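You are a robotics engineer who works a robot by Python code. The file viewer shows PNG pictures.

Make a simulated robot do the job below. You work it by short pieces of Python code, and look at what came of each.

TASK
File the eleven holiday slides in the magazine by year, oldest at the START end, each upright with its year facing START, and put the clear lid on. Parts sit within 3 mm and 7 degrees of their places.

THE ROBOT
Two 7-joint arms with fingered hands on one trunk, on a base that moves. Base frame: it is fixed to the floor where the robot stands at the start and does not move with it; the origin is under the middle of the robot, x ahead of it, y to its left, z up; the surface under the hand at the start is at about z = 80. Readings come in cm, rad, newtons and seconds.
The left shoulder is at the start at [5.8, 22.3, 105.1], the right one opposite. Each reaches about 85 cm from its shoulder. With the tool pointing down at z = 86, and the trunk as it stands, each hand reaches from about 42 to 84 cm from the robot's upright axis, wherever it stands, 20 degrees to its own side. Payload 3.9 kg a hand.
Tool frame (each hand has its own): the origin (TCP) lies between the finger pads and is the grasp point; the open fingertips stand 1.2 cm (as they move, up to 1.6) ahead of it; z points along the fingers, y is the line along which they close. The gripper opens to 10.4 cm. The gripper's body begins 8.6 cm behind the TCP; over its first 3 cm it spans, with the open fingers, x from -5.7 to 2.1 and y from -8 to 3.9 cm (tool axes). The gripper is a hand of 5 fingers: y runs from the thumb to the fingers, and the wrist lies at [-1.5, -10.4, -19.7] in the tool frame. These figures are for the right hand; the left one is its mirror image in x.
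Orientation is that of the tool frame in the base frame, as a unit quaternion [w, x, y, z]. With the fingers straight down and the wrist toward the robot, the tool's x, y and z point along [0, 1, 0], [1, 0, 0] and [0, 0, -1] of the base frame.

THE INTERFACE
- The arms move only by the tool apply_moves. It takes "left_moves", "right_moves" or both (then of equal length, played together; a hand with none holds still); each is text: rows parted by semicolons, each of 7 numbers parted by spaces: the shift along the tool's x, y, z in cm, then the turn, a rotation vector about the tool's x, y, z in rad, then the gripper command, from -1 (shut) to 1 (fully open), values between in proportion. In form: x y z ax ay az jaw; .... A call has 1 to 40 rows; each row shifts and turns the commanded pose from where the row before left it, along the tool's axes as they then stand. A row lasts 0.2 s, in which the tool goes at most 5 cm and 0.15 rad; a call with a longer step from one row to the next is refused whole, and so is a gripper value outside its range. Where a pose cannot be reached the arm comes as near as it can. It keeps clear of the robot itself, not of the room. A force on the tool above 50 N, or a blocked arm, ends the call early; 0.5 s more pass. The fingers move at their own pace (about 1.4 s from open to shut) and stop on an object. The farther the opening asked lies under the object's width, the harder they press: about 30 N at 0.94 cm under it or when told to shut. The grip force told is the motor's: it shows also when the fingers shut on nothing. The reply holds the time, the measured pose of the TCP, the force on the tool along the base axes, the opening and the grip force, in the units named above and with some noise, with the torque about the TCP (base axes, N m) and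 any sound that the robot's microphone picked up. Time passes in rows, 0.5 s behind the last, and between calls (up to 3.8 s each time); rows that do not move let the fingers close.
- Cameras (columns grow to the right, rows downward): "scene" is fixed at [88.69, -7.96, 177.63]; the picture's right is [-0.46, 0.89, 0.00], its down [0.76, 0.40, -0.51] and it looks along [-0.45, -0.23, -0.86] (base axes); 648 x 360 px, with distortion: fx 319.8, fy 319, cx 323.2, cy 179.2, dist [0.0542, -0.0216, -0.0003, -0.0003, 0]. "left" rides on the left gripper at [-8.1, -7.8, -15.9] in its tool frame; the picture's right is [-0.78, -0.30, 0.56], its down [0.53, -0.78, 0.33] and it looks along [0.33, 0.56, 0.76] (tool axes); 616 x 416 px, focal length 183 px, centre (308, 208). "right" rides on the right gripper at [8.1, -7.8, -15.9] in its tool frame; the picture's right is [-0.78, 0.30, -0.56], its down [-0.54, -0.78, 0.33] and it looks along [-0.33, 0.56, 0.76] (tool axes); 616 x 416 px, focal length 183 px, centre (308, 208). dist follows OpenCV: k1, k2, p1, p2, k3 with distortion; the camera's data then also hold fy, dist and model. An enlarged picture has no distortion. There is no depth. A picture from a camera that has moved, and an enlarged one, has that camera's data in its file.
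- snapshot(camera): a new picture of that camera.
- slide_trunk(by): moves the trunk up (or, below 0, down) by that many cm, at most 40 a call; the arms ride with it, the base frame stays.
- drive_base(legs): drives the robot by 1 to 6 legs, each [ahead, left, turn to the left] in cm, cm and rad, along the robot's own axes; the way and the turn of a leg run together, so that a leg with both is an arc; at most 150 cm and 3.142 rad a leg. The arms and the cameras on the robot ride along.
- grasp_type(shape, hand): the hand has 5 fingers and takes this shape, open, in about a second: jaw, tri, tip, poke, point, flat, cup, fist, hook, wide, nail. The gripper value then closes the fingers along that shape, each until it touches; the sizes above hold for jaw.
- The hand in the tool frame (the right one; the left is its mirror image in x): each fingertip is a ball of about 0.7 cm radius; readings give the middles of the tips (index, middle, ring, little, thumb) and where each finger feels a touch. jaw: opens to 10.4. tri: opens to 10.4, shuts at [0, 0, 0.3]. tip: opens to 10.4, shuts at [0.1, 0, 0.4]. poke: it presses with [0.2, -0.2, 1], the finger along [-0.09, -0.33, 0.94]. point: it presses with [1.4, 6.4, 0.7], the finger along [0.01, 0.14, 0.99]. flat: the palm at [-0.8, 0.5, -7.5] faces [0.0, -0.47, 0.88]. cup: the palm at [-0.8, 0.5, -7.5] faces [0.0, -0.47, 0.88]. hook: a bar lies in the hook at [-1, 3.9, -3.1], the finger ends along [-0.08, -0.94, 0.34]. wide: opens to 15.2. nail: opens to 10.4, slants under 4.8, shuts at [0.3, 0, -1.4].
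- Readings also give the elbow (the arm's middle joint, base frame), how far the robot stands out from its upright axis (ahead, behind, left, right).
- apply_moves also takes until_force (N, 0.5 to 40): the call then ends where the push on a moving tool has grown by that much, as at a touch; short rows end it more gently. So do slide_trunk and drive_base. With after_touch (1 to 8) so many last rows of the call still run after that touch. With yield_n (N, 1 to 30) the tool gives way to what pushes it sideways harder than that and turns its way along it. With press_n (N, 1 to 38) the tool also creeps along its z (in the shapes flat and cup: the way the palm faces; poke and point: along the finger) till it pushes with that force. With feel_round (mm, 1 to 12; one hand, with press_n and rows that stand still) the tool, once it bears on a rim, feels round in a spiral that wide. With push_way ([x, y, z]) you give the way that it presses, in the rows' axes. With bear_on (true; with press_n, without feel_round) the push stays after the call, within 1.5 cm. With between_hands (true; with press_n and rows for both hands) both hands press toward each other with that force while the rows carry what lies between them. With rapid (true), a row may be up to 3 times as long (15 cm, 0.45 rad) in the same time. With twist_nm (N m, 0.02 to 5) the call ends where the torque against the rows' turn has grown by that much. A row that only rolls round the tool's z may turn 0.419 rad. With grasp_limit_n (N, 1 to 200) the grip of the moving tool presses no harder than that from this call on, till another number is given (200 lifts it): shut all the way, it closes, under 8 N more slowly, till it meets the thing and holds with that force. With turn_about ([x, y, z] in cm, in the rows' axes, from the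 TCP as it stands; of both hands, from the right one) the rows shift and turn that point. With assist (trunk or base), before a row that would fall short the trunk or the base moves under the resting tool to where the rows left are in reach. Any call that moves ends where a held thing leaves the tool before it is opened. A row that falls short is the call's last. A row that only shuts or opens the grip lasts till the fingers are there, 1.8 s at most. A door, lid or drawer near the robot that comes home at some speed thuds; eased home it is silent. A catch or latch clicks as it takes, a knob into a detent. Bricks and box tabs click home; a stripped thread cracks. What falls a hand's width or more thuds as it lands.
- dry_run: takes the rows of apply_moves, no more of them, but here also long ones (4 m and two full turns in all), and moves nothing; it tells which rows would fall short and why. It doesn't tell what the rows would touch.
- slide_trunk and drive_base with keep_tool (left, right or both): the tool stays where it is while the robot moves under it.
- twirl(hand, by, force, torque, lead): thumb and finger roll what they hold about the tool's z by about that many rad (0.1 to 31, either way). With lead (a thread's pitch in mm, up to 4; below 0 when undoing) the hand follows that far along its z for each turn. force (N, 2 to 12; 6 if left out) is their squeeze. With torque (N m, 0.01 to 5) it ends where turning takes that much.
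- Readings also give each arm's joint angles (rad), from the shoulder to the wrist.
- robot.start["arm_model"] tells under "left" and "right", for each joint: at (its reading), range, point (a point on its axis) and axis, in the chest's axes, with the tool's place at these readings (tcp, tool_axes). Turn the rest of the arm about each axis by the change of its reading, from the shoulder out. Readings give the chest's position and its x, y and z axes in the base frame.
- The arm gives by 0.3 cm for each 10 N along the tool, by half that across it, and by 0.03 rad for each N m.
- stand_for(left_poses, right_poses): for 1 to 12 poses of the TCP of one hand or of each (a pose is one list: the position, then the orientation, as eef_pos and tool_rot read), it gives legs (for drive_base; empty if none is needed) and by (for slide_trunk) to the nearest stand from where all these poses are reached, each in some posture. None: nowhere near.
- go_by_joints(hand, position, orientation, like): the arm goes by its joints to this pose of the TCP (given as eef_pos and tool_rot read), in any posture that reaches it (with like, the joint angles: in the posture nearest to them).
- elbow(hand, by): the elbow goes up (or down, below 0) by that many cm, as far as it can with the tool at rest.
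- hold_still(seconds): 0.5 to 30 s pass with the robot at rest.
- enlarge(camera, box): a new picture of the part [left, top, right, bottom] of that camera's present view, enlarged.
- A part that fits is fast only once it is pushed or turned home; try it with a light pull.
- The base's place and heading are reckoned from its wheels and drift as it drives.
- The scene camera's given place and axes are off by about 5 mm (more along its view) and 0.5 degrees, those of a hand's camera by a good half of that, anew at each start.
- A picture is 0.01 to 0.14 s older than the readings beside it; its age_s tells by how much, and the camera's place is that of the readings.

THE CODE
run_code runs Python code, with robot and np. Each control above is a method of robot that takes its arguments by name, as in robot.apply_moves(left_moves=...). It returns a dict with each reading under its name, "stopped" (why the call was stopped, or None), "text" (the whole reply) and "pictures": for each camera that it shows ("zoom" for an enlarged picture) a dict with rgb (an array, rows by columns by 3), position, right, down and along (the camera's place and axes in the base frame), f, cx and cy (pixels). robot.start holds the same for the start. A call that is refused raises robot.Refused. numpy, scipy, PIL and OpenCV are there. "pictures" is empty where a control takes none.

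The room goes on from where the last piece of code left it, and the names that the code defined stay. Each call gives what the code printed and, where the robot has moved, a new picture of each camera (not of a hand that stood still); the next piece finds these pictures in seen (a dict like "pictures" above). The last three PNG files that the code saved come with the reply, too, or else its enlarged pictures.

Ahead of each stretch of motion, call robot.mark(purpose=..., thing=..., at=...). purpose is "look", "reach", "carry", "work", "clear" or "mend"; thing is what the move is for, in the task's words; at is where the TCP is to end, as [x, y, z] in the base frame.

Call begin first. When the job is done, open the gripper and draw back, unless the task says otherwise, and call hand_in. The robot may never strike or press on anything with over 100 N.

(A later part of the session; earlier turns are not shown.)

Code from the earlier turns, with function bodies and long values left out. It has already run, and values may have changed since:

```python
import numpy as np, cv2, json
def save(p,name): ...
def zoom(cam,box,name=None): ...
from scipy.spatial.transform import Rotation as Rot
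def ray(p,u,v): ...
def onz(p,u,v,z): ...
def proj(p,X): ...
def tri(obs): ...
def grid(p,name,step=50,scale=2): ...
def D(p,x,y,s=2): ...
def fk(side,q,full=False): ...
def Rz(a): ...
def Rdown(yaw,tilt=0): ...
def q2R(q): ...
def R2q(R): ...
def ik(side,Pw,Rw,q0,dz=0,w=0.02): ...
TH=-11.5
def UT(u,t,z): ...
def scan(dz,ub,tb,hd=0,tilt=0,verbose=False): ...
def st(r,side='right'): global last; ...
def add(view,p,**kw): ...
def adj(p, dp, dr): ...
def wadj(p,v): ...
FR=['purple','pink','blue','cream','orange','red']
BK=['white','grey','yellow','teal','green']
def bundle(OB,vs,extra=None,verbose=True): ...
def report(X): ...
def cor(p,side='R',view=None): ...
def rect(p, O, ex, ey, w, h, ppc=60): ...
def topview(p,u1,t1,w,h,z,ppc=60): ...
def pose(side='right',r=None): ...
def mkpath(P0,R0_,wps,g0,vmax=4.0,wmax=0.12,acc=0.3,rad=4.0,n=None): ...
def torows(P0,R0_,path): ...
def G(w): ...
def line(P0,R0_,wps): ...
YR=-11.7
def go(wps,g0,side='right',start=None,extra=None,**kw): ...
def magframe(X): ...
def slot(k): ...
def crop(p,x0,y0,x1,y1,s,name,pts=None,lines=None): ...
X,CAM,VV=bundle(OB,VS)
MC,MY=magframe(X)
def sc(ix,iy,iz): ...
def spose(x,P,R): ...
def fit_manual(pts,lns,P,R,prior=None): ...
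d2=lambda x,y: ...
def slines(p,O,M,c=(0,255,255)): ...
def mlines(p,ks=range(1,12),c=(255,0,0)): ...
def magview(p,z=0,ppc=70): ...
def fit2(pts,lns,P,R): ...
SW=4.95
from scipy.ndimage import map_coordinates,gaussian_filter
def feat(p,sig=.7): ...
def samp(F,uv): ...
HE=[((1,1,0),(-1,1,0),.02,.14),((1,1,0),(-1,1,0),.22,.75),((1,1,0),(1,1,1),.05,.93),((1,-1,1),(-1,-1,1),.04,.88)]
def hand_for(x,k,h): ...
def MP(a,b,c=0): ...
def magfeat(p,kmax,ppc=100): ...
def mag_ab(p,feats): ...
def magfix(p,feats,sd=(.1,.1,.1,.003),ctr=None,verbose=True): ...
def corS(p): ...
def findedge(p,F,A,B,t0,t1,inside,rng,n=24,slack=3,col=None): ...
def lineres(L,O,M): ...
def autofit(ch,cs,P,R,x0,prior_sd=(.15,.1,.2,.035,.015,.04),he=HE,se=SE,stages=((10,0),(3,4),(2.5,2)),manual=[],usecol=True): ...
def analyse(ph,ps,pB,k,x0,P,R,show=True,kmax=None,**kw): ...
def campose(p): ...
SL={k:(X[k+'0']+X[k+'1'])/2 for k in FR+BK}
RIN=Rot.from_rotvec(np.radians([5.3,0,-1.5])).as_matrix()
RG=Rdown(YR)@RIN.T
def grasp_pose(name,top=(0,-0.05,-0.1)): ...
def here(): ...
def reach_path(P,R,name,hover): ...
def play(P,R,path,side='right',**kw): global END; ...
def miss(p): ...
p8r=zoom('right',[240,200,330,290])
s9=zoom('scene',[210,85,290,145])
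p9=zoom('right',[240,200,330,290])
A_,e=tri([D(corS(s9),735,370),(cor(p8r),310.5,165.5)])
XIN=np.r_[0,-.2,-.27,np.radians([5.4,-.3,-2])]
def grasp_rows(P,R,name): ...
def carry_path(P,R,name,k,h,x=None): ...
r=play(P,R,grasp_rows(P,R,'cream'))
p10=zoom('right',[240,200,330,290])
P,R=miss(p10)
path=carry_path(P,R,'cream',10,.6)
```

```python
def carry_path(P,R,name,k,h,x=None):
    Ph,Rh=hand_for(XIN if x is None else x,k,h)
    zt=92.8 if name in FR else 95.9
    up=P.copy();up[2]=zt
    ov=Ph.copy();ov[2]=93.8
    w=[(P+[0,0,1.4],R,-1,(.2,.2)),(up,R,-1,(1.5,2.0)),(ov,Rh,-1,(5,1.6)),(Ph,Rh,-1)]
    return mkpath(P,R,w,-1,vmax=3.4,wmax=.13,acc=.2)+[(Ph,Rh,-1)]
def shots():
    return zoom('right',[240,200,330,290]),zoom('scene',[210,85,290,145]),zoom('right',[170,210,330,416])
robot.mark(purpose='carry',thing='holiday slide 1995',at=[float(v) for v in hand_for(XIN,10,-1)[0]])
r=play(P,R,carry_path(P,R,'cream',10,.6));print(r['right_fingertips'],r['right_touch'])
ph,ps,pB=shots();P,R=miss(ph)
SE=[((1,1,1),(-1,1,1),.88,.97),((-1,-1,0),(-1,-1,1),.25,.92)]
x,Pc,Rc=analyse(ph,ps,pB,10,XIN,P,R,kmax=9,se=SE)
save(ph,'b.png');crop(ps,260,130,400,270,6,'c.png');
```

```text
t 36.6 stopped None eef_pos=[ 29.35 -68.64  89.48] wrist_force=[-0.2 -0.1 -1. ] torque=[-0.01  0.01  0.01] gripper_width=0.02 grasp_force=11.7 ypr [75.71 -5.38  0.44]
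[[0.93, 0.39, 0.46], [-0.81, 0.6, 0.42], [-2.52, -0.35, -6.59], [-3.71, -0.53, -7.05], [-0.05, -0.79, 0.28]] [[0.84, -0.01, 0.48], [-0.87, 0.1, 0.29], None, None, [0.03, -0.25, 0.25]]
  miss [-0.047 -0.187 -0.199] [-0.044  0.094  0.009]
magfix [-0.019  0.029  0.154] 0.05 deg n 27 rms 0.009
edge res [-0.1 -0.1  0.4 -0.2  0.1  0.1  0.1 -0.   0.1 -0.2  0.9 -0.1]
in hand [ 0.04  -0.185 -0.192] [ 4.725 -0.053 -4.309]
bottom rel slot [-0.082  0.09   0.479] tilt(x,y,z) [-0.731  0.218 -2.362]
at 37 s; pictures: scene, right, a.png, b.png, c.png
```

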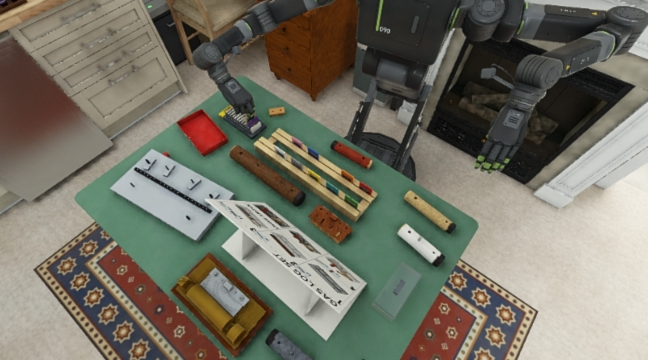

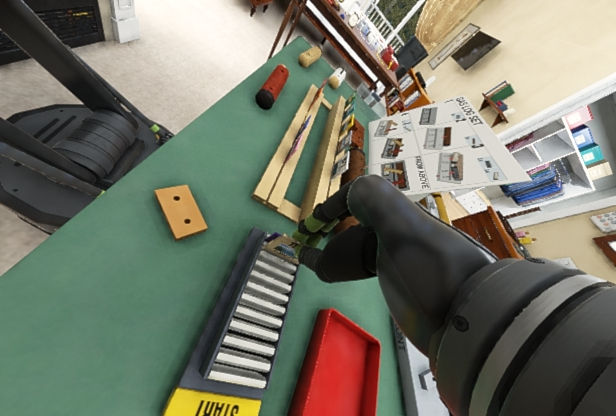

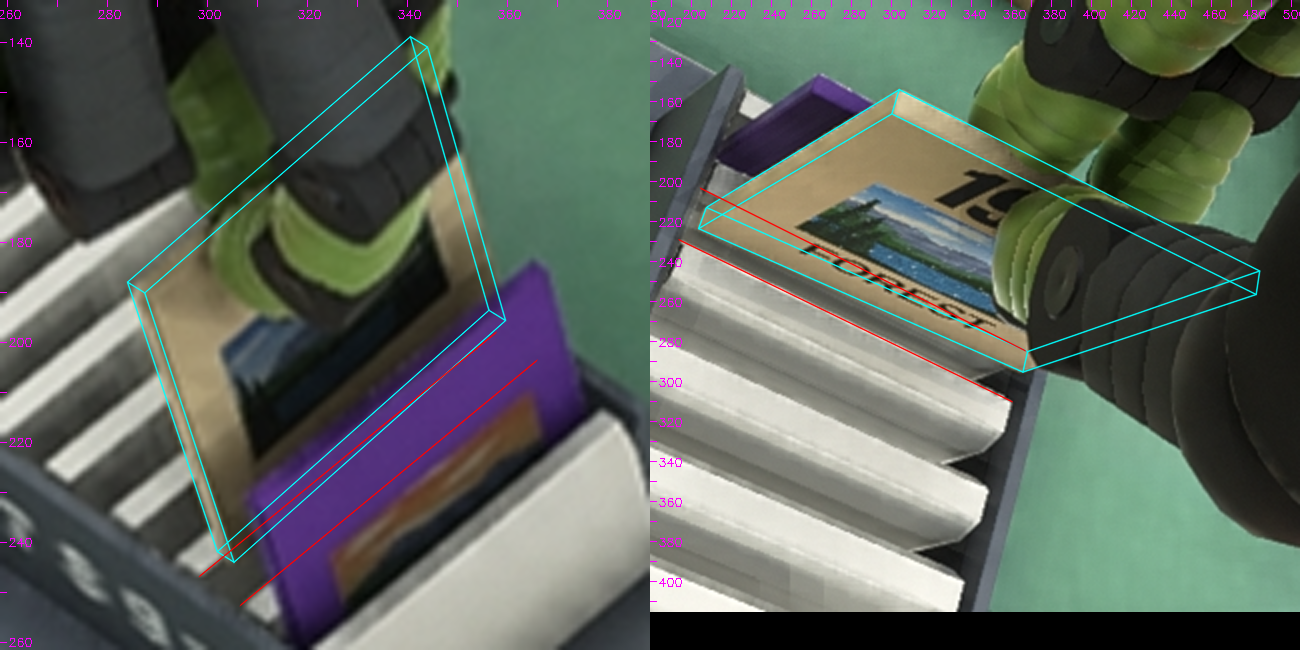

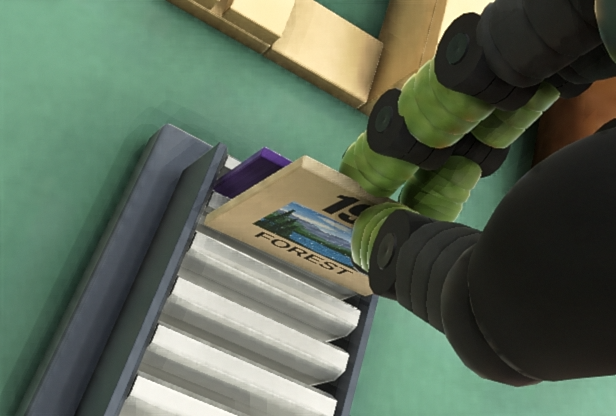

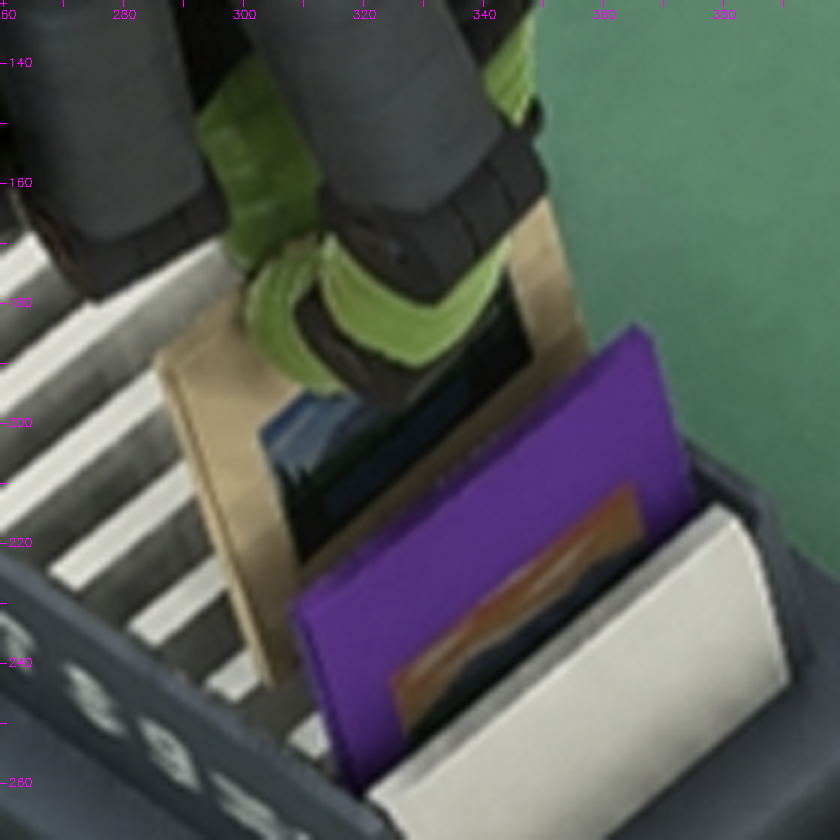

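```python
SE=[((1,1,1),(-1,1,1),.9,.97),((-1,-1,0),(-1,-1,1),.15,.92),((1,1,0),(1,1,1),.5,.8),((1,-1,0),(-1,-1,0),.82,.97)]
x,Pc,Rc=analyse(ph,ps,pB,10,XIN,P,R,kmax=9,se=SE,show=False)
def hrel(x):
    Mi=Rot.from_rotvec(x[3:]).as_matrix();t=(np.array(last['right_fingertips'])[:2]-x[:3])@Mi
    return 2.43+.08+max(t[:,2].mean(),.5)+.72-SW
def insert(x,k,Pc,Rc,thing):
    h=hrel(x);P1,R1=hand_for(x,k,.25);P2,_=hand_for(x,k,h);print('release at',round(h,2))
    robot.mark(purpose='carry',thing=thing,at=[float(v) for v in P2])
    path=[(P1,R1,-1)]+mkpath(P1,R1,[(P2,R1,-1)],-1,vmax=.4,acc=.4)
    r=play(Pc,Rc,path,until_force=2.5);print(r['right_touch'])
    return r
def incheck(x,k):
    ph,ps,pB=shots();P,R=miss(ph)
    O,M=spose(x,P,R);ch=cor(ph);cs=corS(ps)
    c=proj(cs,O+M@sc(0,0,.6))[0].astype(int);x0_,y0_=max(c[0]-65,0),max(c[1]-65,0)
    a=crop(cs,x0_,y0_,x0_+130,y0_+130,5,None)
    b=crop(ch,180,110,505,416,2,None,lines=slines(ch,O,M)[:2]+slines(ch,O,M)[4:5]+slines(ch,O,M)[6:7])
    im=np.zeros((650,1300,3),np.uint8);im[:a.shape[0],:a.shape[1]]=a;im[:b.shape[0],650:650+b.shape[1]]=b;save(im,'b.png')
    return ph
r=insert(x,10,Pc,Rc,'holiday slide 1995')
pi=incheck(x,10)
```

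```text
magfix [-0.019  0.029  0.154] 0.05 deg n 27 rms 0.009
edge res [-0.1 -0.1  0.4 -0.3 -0.1  0.1  0.2 -0.  -0.3 -0.1  0.7  0.1 -1.  -0.1  0.1  0.1]
in hand [ 0.036 -0.173 -0.162] [ 4.819 -0.009 -4.279]
bottom rel slot [-0.076  0.09   0.45 ] tilt(x,y,z) [-0.638  0.265 -2.335]
release at -1.18
t 38.3 stopped None eef_pos=[ 29.64 -68.39  88.03] wrist_force=[-0.4 -1.1 -0.7] torque=[ 0.    0.02 -0.01] gripper_width=0.02 grasp_force=11.9 ypr [73.54 -5.19  0.17]
[[0.9, 0.01, 0.4], [-1.01, 0.06, 0.35], None, None, [0.07, -0.26, 0.23]]
  miss [0.153 0.089 0.084] [-0.241 -0.048 -0.183]
at 38 s; pictures: scene, right, b.png
```

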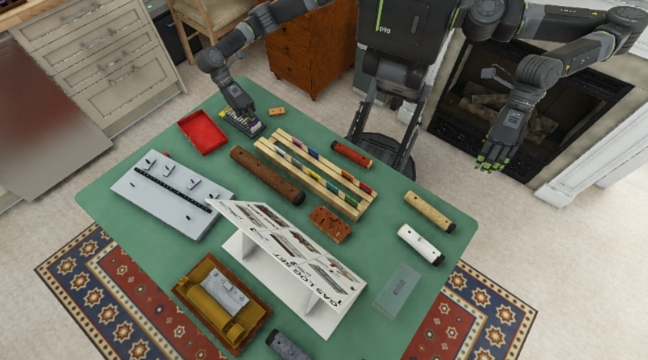

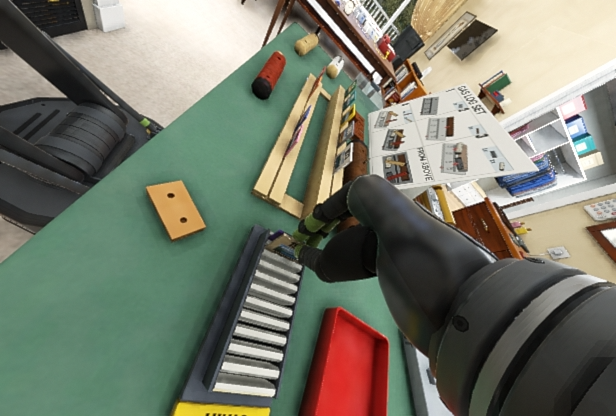

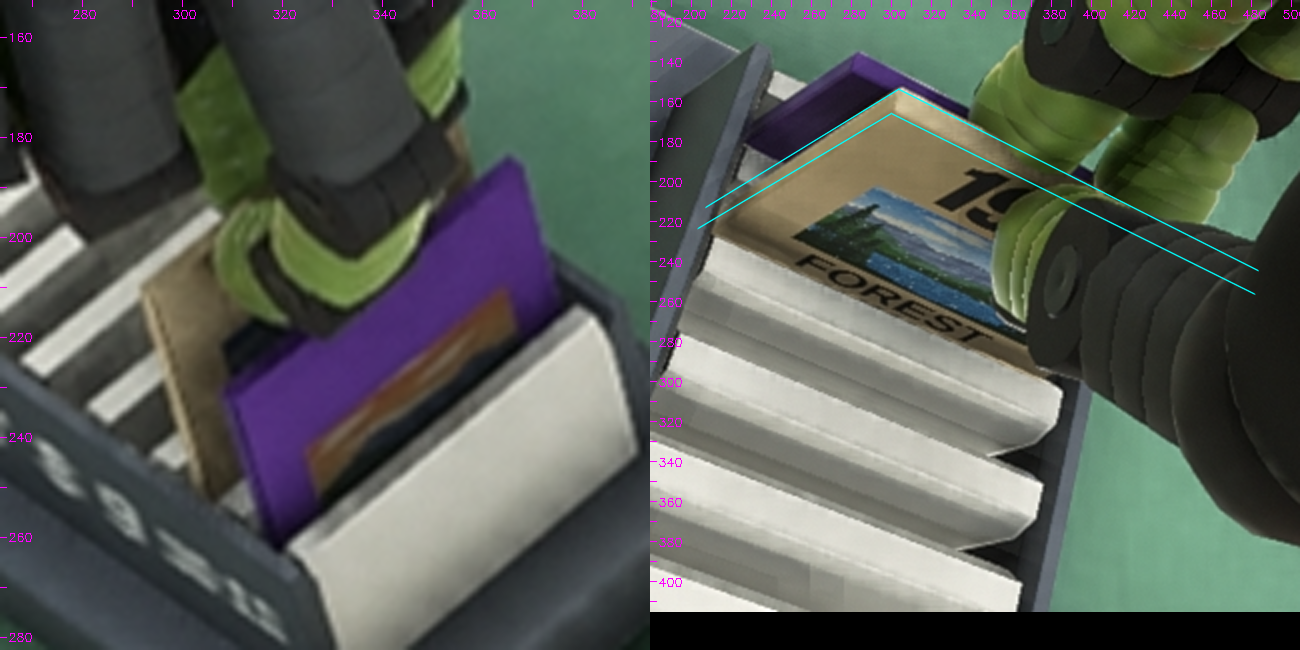

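```python
def release(k,thing,P,R):
    robot.mark(purpose='clear',thing=thing,at=[float(v) for v in P])
    r=play(P,R,[(P,R,G(1.6))])
    ph,ps,pB=shots();P,R=campose(ph)
    O=slot(k)+[0,0,2.43];M=Rdown(MY);ch=cor(ph);cs=corS(ps)
    c=proj(cs,O+M@sc(0,0,.3))[0].astype(int);x0_,y0_=max(c[0]-65,0),max(c[1]-65,0)
    pick=lambda L:L[:2]+L[4:5]+L[6:7]
    a=crop(cs,x0_,y0_,x0_+130,y0_+130,5,None,lines=slines(cs,O,M)[6:7])
    b=crop(ch,180,110,505,416,2,None,lines=pick(slines(ch,O,M)))
    im=np.zeros((650,1300,3),np.uint8);im[:a.shape[0],:a.shape[1]]=a;im[:b.shape[0],650:650+b.shape[1]]=b;save(im,'c.png')
    return ph
pr_=release(10,'holiday slide 1995',*campose(pi))
```

```text
t 40.1 stopped None eef_pos=[ 29.66 -68.38  88.02] wrist_force=[0.4 0.3 0.2] torque=[0.   0.   0.01] gripper_width=1.52 grasp_force=0.0 ypr [73.54 -5.19  0.17]
at 40 s; pictures: scene, right, c.png
```

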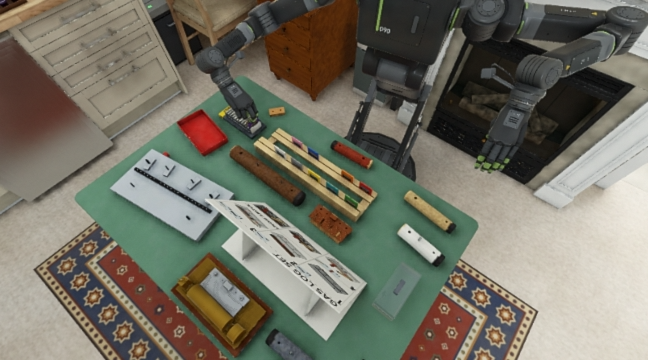

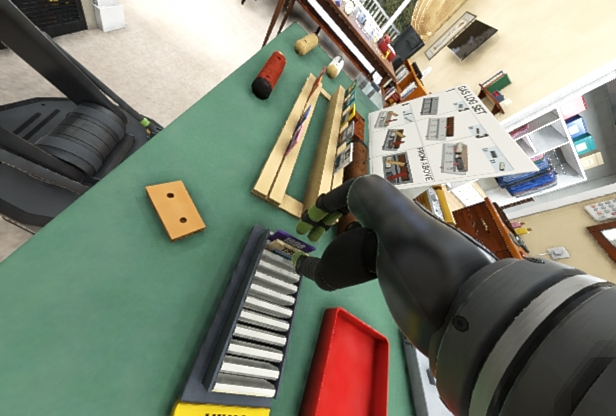

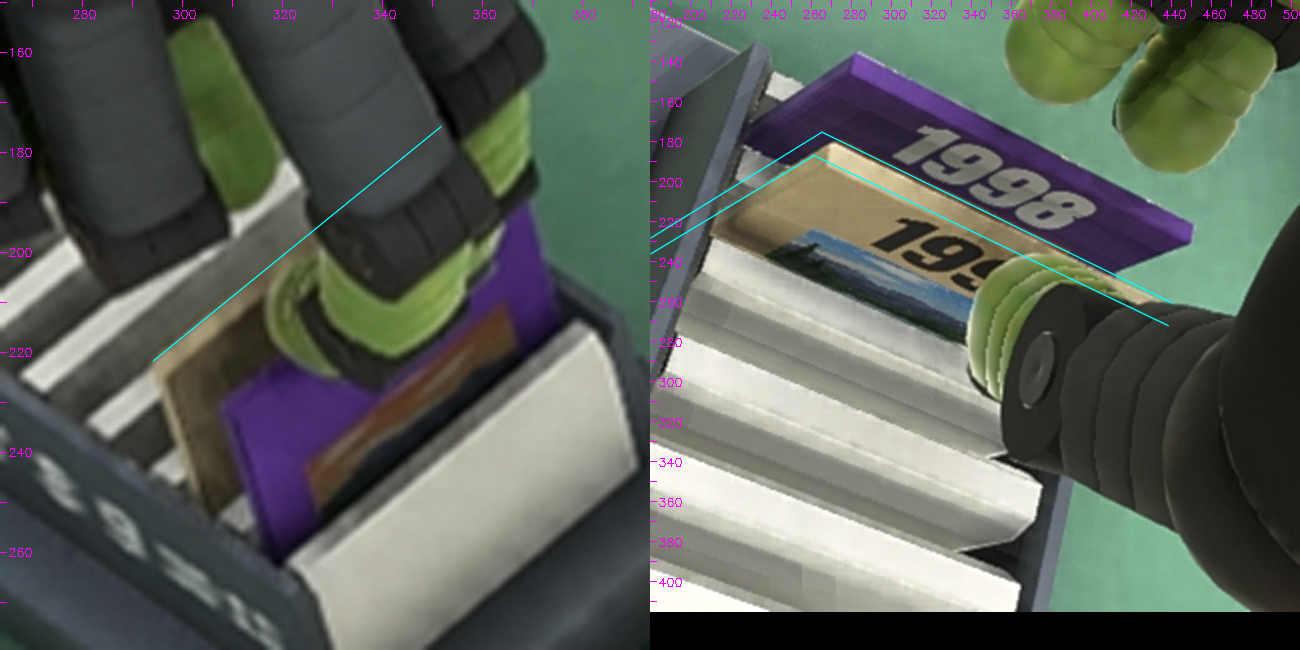

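```python
YEAR=dict(yellow=1968,blue=1971,white=1973,red=1976,green=1979,pink=1982,grey=1984,orange=1987,teal=1991,cream=1995,purple=1998)
XIN=np.r_[0.02,-.18,-.2,np.radians([5.0,-.2,-3.3])]
RIN=Rot.from_rotvec(np.radians([5.2,0,-2.5])).as_matrix();RG=Rdown(YR)@RIN.T
def reach_path(P,R,name):
    Pg,Rg=grasp_pose(name);zt=91.5 if name in FR else 94.0
    up=P.copy();up[2]=max(zt-.5,P[2]+3.2)
    ov=Pg.copy();ov[2]=zt
    w=[(P+[0,0,1.2],R,G(1.7),(.2,.2)),(up,R,G(2),(2,4)),(ov,Rg,G(2.6),(6,2.0)),(Pg,Rg,G(2.2))]
    return mkpath(P,R,w,G(1.6),vmax=3.8,wmax=.14,acc=.2)+[(Pg,Rg,-1)]*2
def fetch(name,k,pstart):
    thing='holiday slide %d'%YEAR[name]
    P,R=campose(pstart)
    robot.mark(purpose='reach',thing=thing,at=[float(v) for v in grasp_pose(name)[0]])
    r=play(P,R,reach_path(P,R,name));print(r['right_fingertips'],r['right_touch'])
    pg=zoom('right',[240,200,330,290]);P,R=miss(pg);save(pg,'b.png')
    t=r['right_touch']
    if r['stopped'] or any(t[i] is None for i in(0,1,4)) or (t[0][1]+t[1][1])/2-t[4][1]<.2 or np.linalg.norm(r['right_wrist_force'])>4:
        print('GRASP DOUBTFUL');return None
    robot.mark(purpose='carry',thing=thing,at=[float(v) for v in hand_for(XIN,k,-1.2)[0]])
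    r=play(P,R,carry_path(P,R,name,k,.65));print(r['right_fingertips'],r['right_touch'])
    ph,ps,pB=shots();P,R=miss(ph)
    x,Pc,Rc=analyse(ph,ps,pB,k,XIN,P,R,kmax=max(k-1,1),se=SE)
    return dict(name=name,k=k,thing=thing,x=x,Pc=Pc,Rc=Rc,ph=ph,ps=ps,pB=pB,cmd=END)
H=fetch('teal',9,pr_)
```

```text
t 46.2 stopped None eef_pos=[ 42.85 -28.42  88.68] wrist_force=[-0.4 -0.2 -0.5] torque=[0.02 0.03 0.01] gripper_width=0.09 grasp_force=12.6 ypr [-14.14  -5.09  -0.19]
[[0.81, 0.47, 0.26], [-0.79, 0.54, 0.37], [-2.52, -0.84, -6.39], [-3.61, -0.77, -6.89], [-0.03, -0.83, 0.22]] [[0.84, -0.03, 0.28], [-0.81, -0.03, 0.33], None, None, [0.0, -0.3, 0.31]]
  miss [ 0.182  0.168 -0.251] [ 0.167 -0.371 -0.107]
t 50.8 stopped None eef_pos=[ 28.82 -69.98  89.85] wrist_force=[-0.2  0.   0.2] torque=[-0.01  0.    0.  ] gripper_width=0.01 grasp_force=12.0 ypr [74.09 -5.03  0.47]
[[0.9, 0.52, 0.35], [-0.91, 0.37, 0.43], [-2.52, -0.46, -6.52], [-3.7, -0.54, -7.07], [-0.04, -0.79, 0.31]] [[0.92, 0.1, 0.3], [-0.77, -0.08, 0.3], None, None, [0.01, -0.24, 0.28]]
  miss [-0.284 -0.217  0.099] [-0.1    0.109  0.397]
magfix [-0.029 -0.056 -0.106] 0.13 deg n 24 rms 0.013
edge res [-0.   0.4 -2.3 -0.2 -0.3  1.1  0.5  0.4 -2.3 -2.1 -0.7  1.   0.1  0.4  1.3  1.3]
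in hand [ 0.085 -0.214 -0.693] [ 7.913  2.602 -5.528]
bottom rel slot [-0.645  0.562  1.143] tilt(x,y,z) [ 2.716  2.923 -2.104]
at 51 s; pictures: scene, right, b.png, a.png
```

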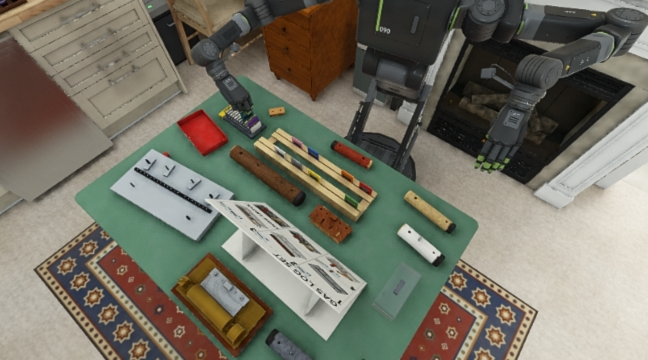

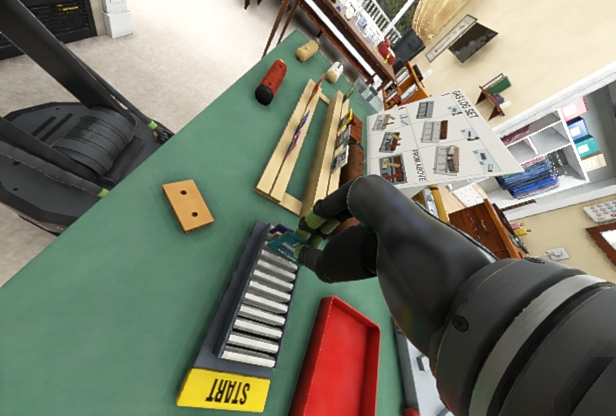

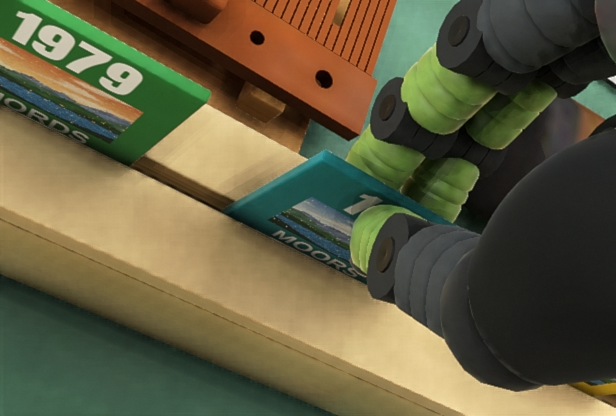

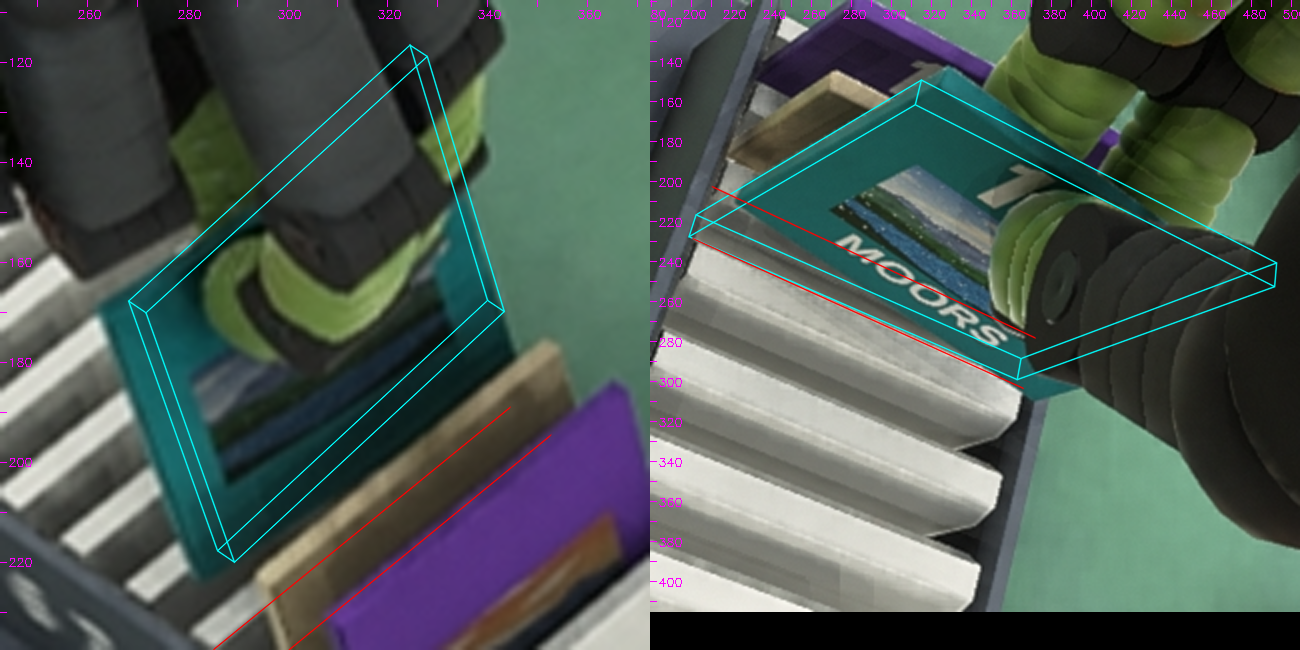

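```python
def coarse(ch,cs,P,R,x0,he,se,sd=(.25,.1,.2,.045,.02,.035),iters=7,N=3000):
    rs=np.random.RandomState(0);x0=np.array(x0);O,M=spose(x0,P,R)
    Fh,Fs=feat(ch,1.0),feat(cs,.7)
    colh=np.median(samp(Fh,proj(ch,np.array([O+M@sc(a,-1,c) for a in(.6,.7,.8) for c in(.12,.18,.24,.3)]))),0)
    cols=np.median(samp(Fs,proj(cs,np.array([O+M@sc(a,1,c) for a in(-.8,-.7,-.6) for c in(.1,.2,.3)]))),0)
    def like(F,col):
        n=lambda V:np.concatenate([V[...,:1]*.3,V[...,1:]*70/(V[...,:1]+25)],-1)
        return np.exp(-np.linalg.norm(n(F)-n(col),axis=-1)**2/(2*9**2))
    Lh,Ls=like(Fh,colh),like(Fs,cols)
    mu=x0.copy();S=np.diag(np.array(sd)**2)
    for it in range(iters):
        Xs=rs.multivariate_normal(mu,S,N);Os=P+Xs[:,:3]@R.T;Ms=R@Rot.from_rotvec(Xs[:,3:]).as_matrix();score=np.zeros(N)
        for p,Lk,E,ds in((ch,Lh,he,(1.5,3,5)),(cs,Ls,se,(1,2))):
            ctr=proj(p,Os+Ms@sc(0,0,.5))
            for c0,c1,t0,t1 in E:
                A,B=sc(*c0),sc(*c1);a=proj(p,Os+Ms@(A+(B-A)*t0));b=proj(p,Os+Ms@(A+(B-A)*t1))
                d=(b-a)/np.linalg.norm(b-a,axis=1)[:,None];nn=np.stack([-d[:,1],d[:,0]],1);nn*=-np.sign(((ctr-a)*nn).sum(1))[:,None]
                uv=a[:,None]+(b-a)[:,None]*np.linspace(0,1,10)[None,:,None]
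                for dd in ds:
                    g=lambda q:map_coordinates(Lk,[q[...,1],q[...,0]],order=1,mode='nearest')
                    score+=(g(uv-dd*nn[:,None])-g(uv+dd*nn[:,None])).mean(1)/len(ds)*np.sqrt(t1-t0)
        score-=.02*(((Xs-x0)/sd)**2).sum(1)
        el=Xs[np.argsort(-score)[:N//30]];mu=el.mean(0);S=np.cov(el.T)*1.5
    print('coarse',mu[:3],np.degrees(mu[3:]),'score %.2f'%score.max())
    return mu
def guess(r):
    f=np.array(r['right_fingertips']);t=r['right_touch'];x=XIN.copy()
    x[5]=.5*np.arctan((f[0,1]-f[1,1])/1.75)+.5*np.arctan((t[0][1]-t[1][1])/1.75);x[2]=-.3;return x
def analyse(ph,ps,pB,k,x0,P,R,show=True,kmax=None,he=HE,se=None,docoarse=True,**kw):
    se=se or SE
    v,app,ctr=magfix(cor(pB),magfeat(cor(pB),kmax or k),ctr=P.copy())
    ch=app(cor(ph),v);cs=corS(ps);Pc=P+v[:3];Rc=Rot.from_rotvec([0,0,v[3]]).as_matrix()@R
    x1=coarse(ch,cs,Pc,Rc,x0,he,se) if docoarse else x0
    x,L=autofit(ch,cs,Pc,Rc,x1,he=he,se=se,stages=((3,2),(2.5,1.5)),**kw)
    O,M=spose(x,Pc,Rc)
    print('bottom rel slot',Rz(-MY)@(O+M@sc(0,0,1)-slot(k)),'tilt(x,y,z)',np.degrees(Rot.from_matrix(Rdown(MY).T@M).as_rotvec()))
    if show:
        c=proj(cs,O+M@sc(0,0,.6))[0].astype(int);x0_,y0_=max(c[0]-65,0),max(c[1]-65,0)
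        a=crop(cs,x0_,y0_,x0_+130,y0_+130,5,None,lines=slines(cs,O,M,(255,0,255)))
        b=crop(ch,180,110,505,416,2,None,lines=slines(ch,O,M,(255,0,255))+mlines(ch,[k],(0,200,255)))
        im=np.zeros((650,1300,3),np.uint8);im[:a.shape[0],:a.shape[1]]=a;im[:b.shape[0],650:650+b.shape[1]]=b;save(im,'a.png')
    return x,Pc,Rc
P,R=campose(H['ph'])
H['x'],H['Pc'],H['Rc']=analyse(H['ph'],H['ps'],H['pB'],9,guess(last),P,R,kmax=8)
```

```text
magfix [-0.029 -0.056 -0.106] 0.13 deg n 24 rms 0.013
coarse [-0.22  -0.168 -0.485] [4.71  0.505 3.803] score 3.55
edge res [-0.4  0.1  1.1 -0.3 -0.2 -0.2 -0.4  0.2  0.2  0.3 -0.5 -0.  -0.1 -0.4 -0.3 -0.2]
in hand [-0.238 -0.164 -0.49 ] [4.805 0.596 4.325]
bottom rel slot [-0.326  0.096  0.933] tilt(x,y,z) [-0.302  1.265  7.838]
at 51 s; pictures: a.png
```

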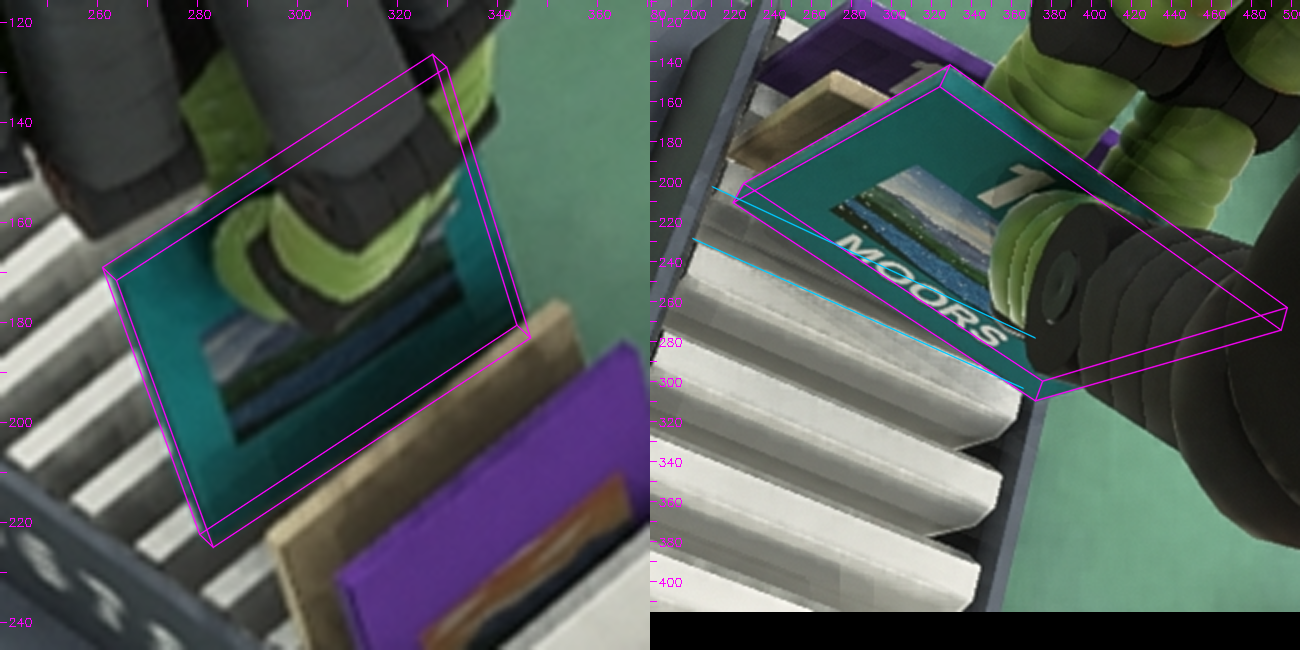

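```python
def align(H,h=.3):
    x,k=H['x'],H['k'];P2,R2=hand_for(x,k,h)
    robot.mark(purpose='carry',thing=H['thing'],at=[float(v) for v in hand_for(x,k,-1.1)[0]])
    r=play(H['Pc'],H['Rc'],mkpath(H['Pc'],H['Rc'],[(P2,R2,-1)],-1,vmax=.6,wmax=.08,acc=.6)+[(P2,R2,-1)]);print(r['right_touch'])
    H['ph'],H['ps'],H['pB']=shots();P,R=miss(H['ph'])
    H['x'],H['Pc'],H['Rc']=analyse(H['ph'],H['ps'],H['pB'],k,x,P,R,kmax=max(k-1,1))
align(H)
```

```text
t 51.7 stopped None eef_pos=[ 29.03 -69.67  89.08] wrist_force=[ 0.1 -0.4  0.2] torque=[-0.03  0.    0.01] gripper_width=0.01 grasp_force=11.9 ypr [82.35 -4.54 -0.96]
[[0.98, 0.15, 0.27], [-0.79, -0.09, 0.31], None, None, [-0.08, -0.24, 0.27]]
  miss [ 0.066  0.112 -0.036] [ 0.153 -0.25  -0.027]
magfix [-0.028 -0.047  0.027] 0.05 deg n 24 rms 0.004
coarse [-0.259 -0.135 -0.413] [4.766 0.423 4.023] score 3.38
edge res [-0.4  0.1  0.9 -0.5  0.   0.   0.   0.1 -0.3 -0.1  0.3  0.3 -0.4 -0.2  0.4  0.1]
in hand [-0.237 -0.163 -0.474] [4.659 0.172 4.55 ]
bottom rel slot [ 0.078 -0.078  0.277] tilt(x,y,z) [-0.03  -0.67   0.185]
at 52 s; pictures: scene, right, a.png
```

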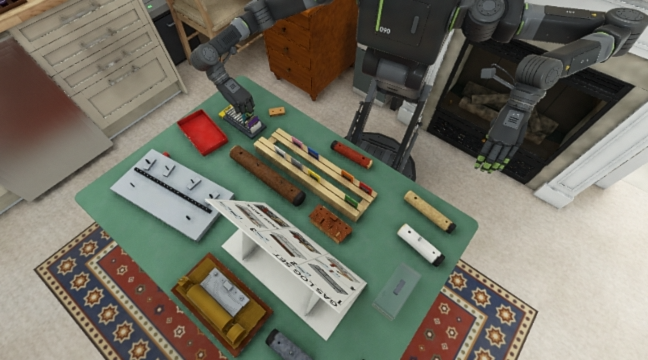

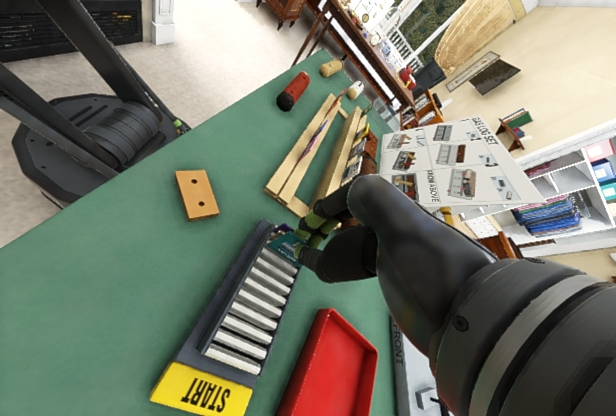

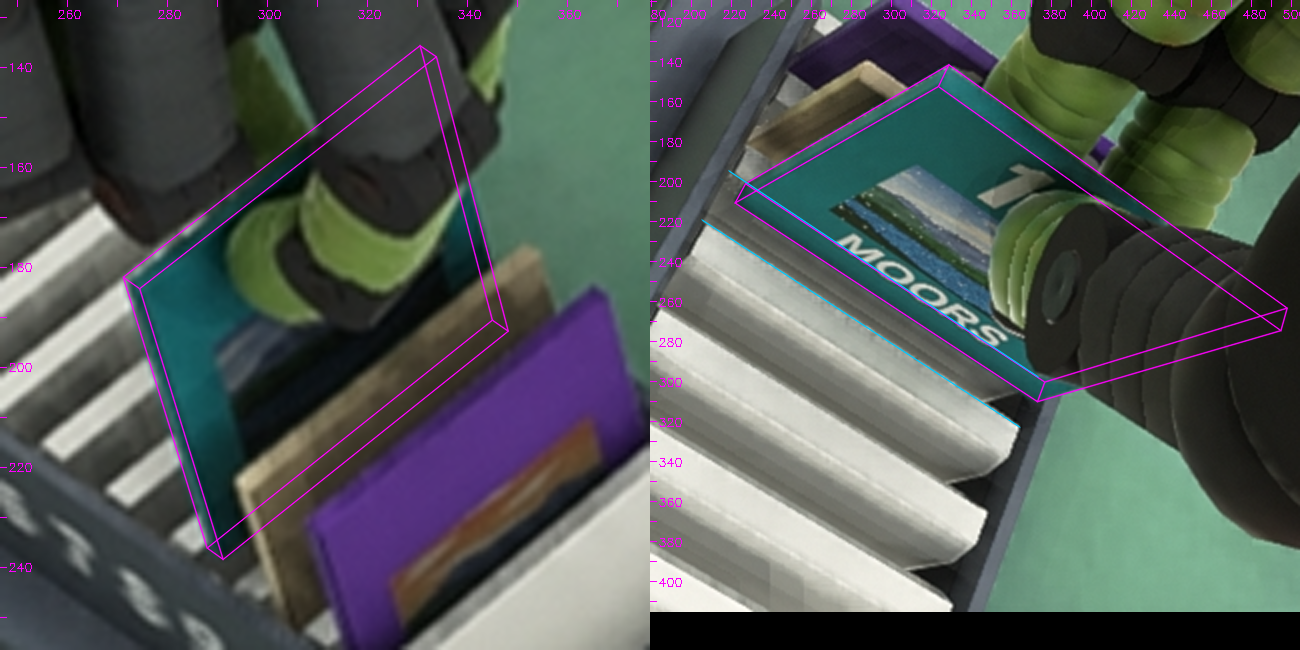

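```python
def put(H,bias=(0,0,0)):
    x,k=H['x'],H['k'];Pc=H['Pc']+np.array(bias)
    h=hrel(x);P1,R1=hand_for(x,k,.2);P2,_=hand_for(x,k,h);print('release at',round(h,2))
    robot.mark(purpose='carry',thing=H['thing'],at=[float(v) for v in P2])
    path=mkpath(Pc,H['Rc'],[(P1,R1,-1,(.1,.1)),(P2,R1,-1)],-1,vmax=.42,wmax=.06,acc=.6)
    r=play(Pc,H['Rc'],path,until_force=2.5);print(r['right_touch'])
    pi=incheck(x,k)
    # did the slide stay put in the pinch?
    O,M=spose(x,*campose(pi));c=proj(cor(pi),O+M@sc(.35,-1,.33))[0].astype(int)
    T=H['ph']['rgb'][c[1]-22:c[1]+22,c[0]-30:c[0]+18];res=cv2.matchTemplate(np.ascontiguousarray(pi['rgb'][c[1]-52:c[1]+52,c[0]-60:c[0]+48]),np.ascontiguousarray(T),cv2.TM_CCOEFF_NORMED)
    _,mx,_,loc=cv2.minMaxLoc(res);sh=np.array(loc)-30;print('slip px',sh,round(mx,2))
    if r['stopped'] or r['right_wrist_force'][2]>2.2 or np.linalg.norm(sh)>9 or mx<.6:
        print('NOT RELEASED');return pi
    return release(k,H['thing'],*campose(pi))
pr_=put(H)
```

```text
release at -0.91
t 53.1 stopped None eef_pos=[ 29.   -69.6   87.86] wrist_force=[0.1 0.4 0.2] torque=[ 0.03  0.03 -0.03] gripper_width=0.01 grasp_force=12.2 ypr [82.09 -4.73 -0.25]
[[0.94, 0.07, 0.31], [-0.83, -0.1, 0.3], None, None, [0.0, -0.3, 0.31]]
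  miss [-0.061 -0.023  0.026] [0.    0.079 0.329]
slip px [0 0] 0.99
t 54.7 stopped None eef_pos=[ 29.02 -69.58  87.89] wrist_force=[-0.5 -1.1  0. ] torque=[-0.01 -0.01 -0.04] gripper_width=1.53 grasp_force=0.0 ypr [82.09 -4.73 -0.25]
at 55 s; pictures: scene, right, b.png, c.png
```

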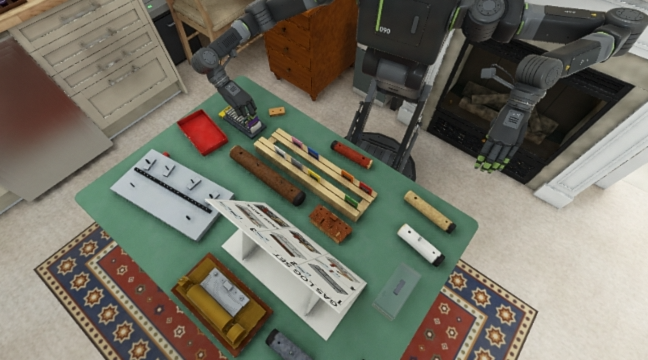

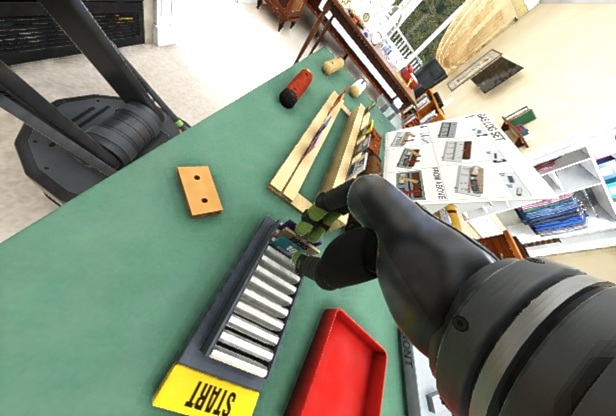

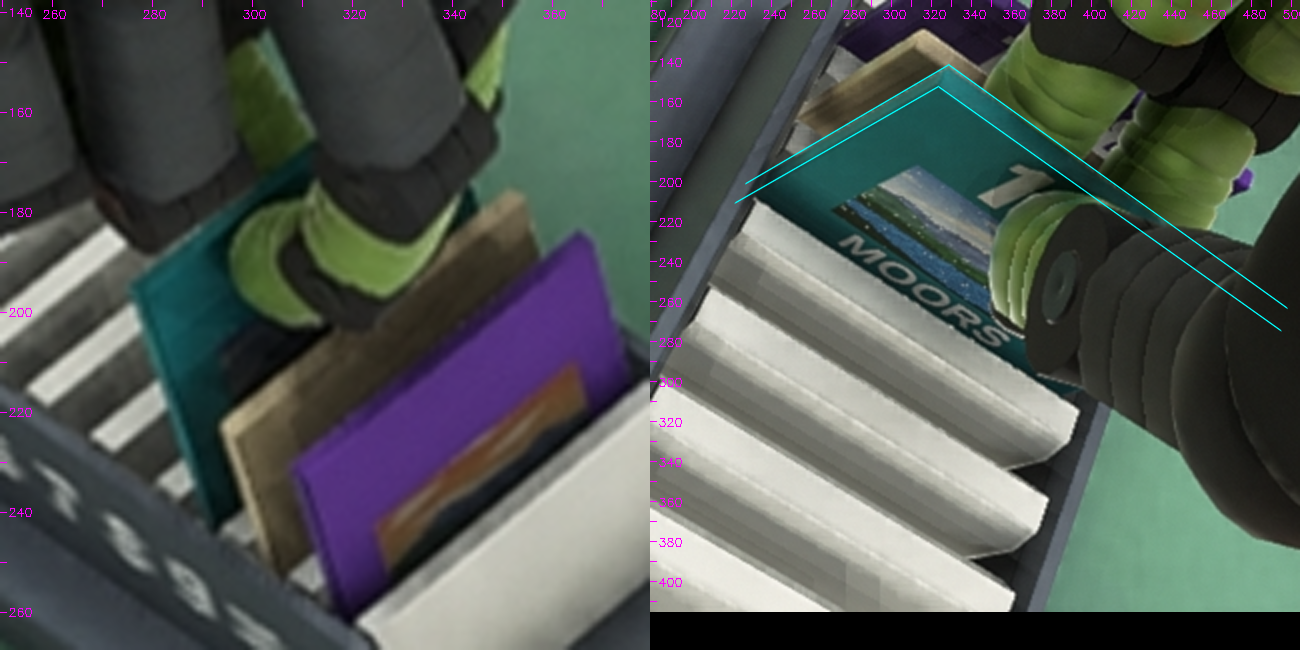

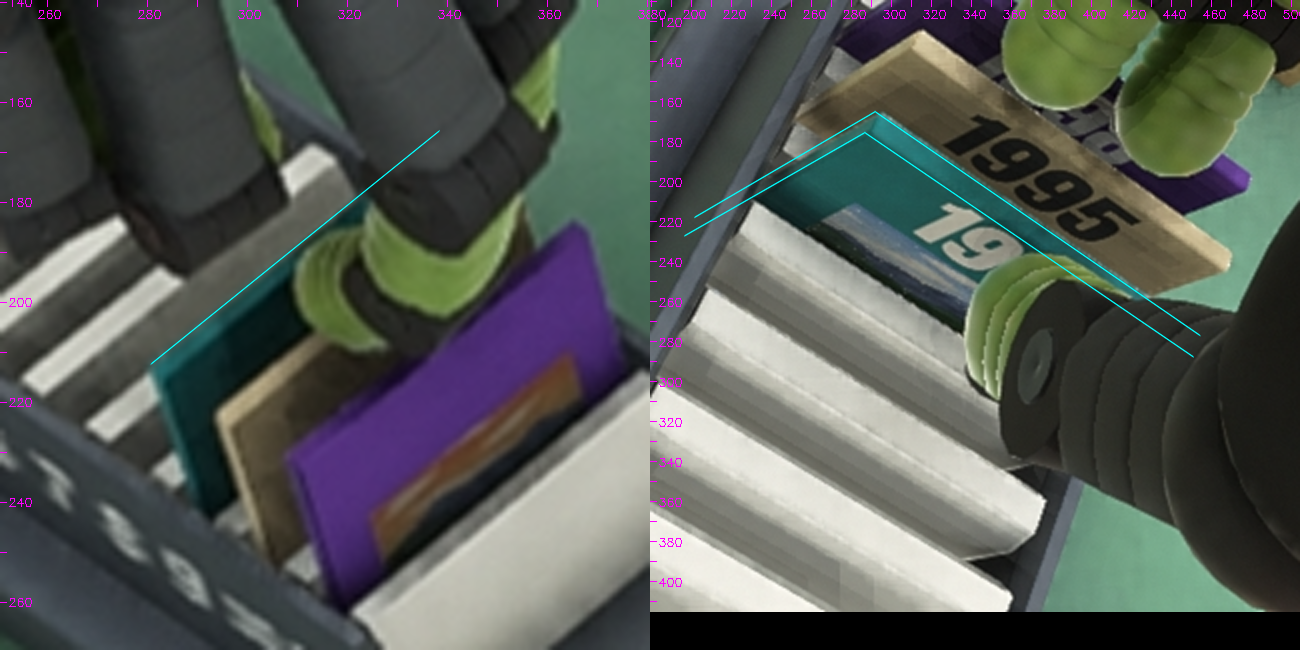

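```python
XIN=np.r_[0.0,-.17,-.25,np.radians([4.9,0,-1])]
RIN=Rot.from_rotvec(np.radians([5.0,0,-1])).as_matrix();RG=Rdown(YR)@RIN.T
def grasp_pose(name,top=(0,-0.05,-0.1)):
    b=np.array([-.1,-.1,.12]) if name in BK else np.array([-.03,0,.02])
    return SL[name]-RG@np.array(top)+b,RG
def fetch(name,k,pstart):
    thing='holiday slide %d'%YEAR[name]
    P,R=campose(pstart)
    robot.mark(purpose='reach',thing=thing,at=[float(v) for v in grasp_pose(name)[0]])
    r=play(P,R,reach_path(P,R,name));print(r['right_fingertips'],r['right_touch'])
    pg=zoom('right',[240,200,330,290]);P,R=miss(pg);sg=zoom('scene',[210,85,290,145])
    save(np.hstack([pg['rgb'][:359],sg['rgb']]),'b.png')
    t=r['right_touch']
    if r['stopped'] or any(t[i] is None for i in(0,1,4)) or (t[0][1]+t[1][1])/2-t[4][1]<.2 or np.linalg.norm(r['right_wrist_force'])>4:
        print('GRASP DOUBTFUL');return None
    robot.mark(purpose='carry',thing=thing,at=[float(v) for v in hand_for(XIN,k,-1.2)[0]])
    r=play(P+[-.1,-.12,0],R,carry_path(P+[-.1,-.12,0],R,name,k,.7));print(r['right_fingertips'],r['right_touch'])
    ph,ps,pB=shots();P,R=miss(ph)
    global H
    H=dict(name=name,k=k,thing=thing,ph=ph,ps=ps,pB=pB,cmd=END)
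    H['x'],H['Pc'],H['Rc']=analyse(ph,ps,pB,k,guess(r),P,R,kmax=max(k-1,1))
    return H
H=fetch('orange',8,pr_)
```

```text
t 61.0 stopped None eef_pos=[ 34.28 -26.35  85.65] wrist_force=[ 0.2 -0.7  0.6] torque=[ 0.   -0.03  0.02] gripper_width=0.03 grasp_force=12.2 ypr [-12.27  -4.98  -0.04]
[[0.81, 0.56, 0.34], [-0.78, 0.58, 0.39], [-2.52, -0.66, -6.27], [-3.64, -0.66, -6.81], [0.0, -0.67, 0.33]] [[0.88, 0.05, 0.36], [-0.65, 0.13, 0.37], None, None, [0.02, -0.19, 0.29]]
  miss [-0.201  0.408 -0.066] [ 0.018  0.002 -0.422]
t 65.6 stopped None eef_pos=[ 28.95 -71.04  89.51] wrist_force=[0.  0.  0.2] torque=[ 0.    0.05 -0.01] gripper_width=0.03 grasp_force=12.4 ypr [76.89 -4.98 -0.12]
[[0.87, 0.64, 0.37], [-0.71, 0.45, 0.46], [-2.61, -0.56, -6.49], [-3.68, -0.46, -7.07], [0.0, -0.67, 0.33]] [[0.88, 0.16, 0.27], [-0.63, 0.12, 0.38], None, None, [0.04, -0.17, 0.24]]
  miss [-0.228 -0.329 -0.249] [-0.109 -0.167  0.09 ]
magfix [0.17  0.171 0.153] 0.06 deg n 21 rms 0.004
coarse [-0.306 -0.014 -0.292] [ 3.418  0.227 -1.099] score 2.77
edge res [-0.1 -0.   2.5 -0.6  0.1  0.2 -0.1  0.   0.1  0.2  1.   1.1 -0.7 -0.  -0.1 -0.1]
in hand [-0.254 -0.048 -0.311] [ 2.882 -0.359  1.089]
bottom rel slot [ 0.127 -0.274  0.679] tilt(x,y,z) [-2.124 -0.446  2.142]
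at 66 s; pictures: scene, right, b.png, a.png
```

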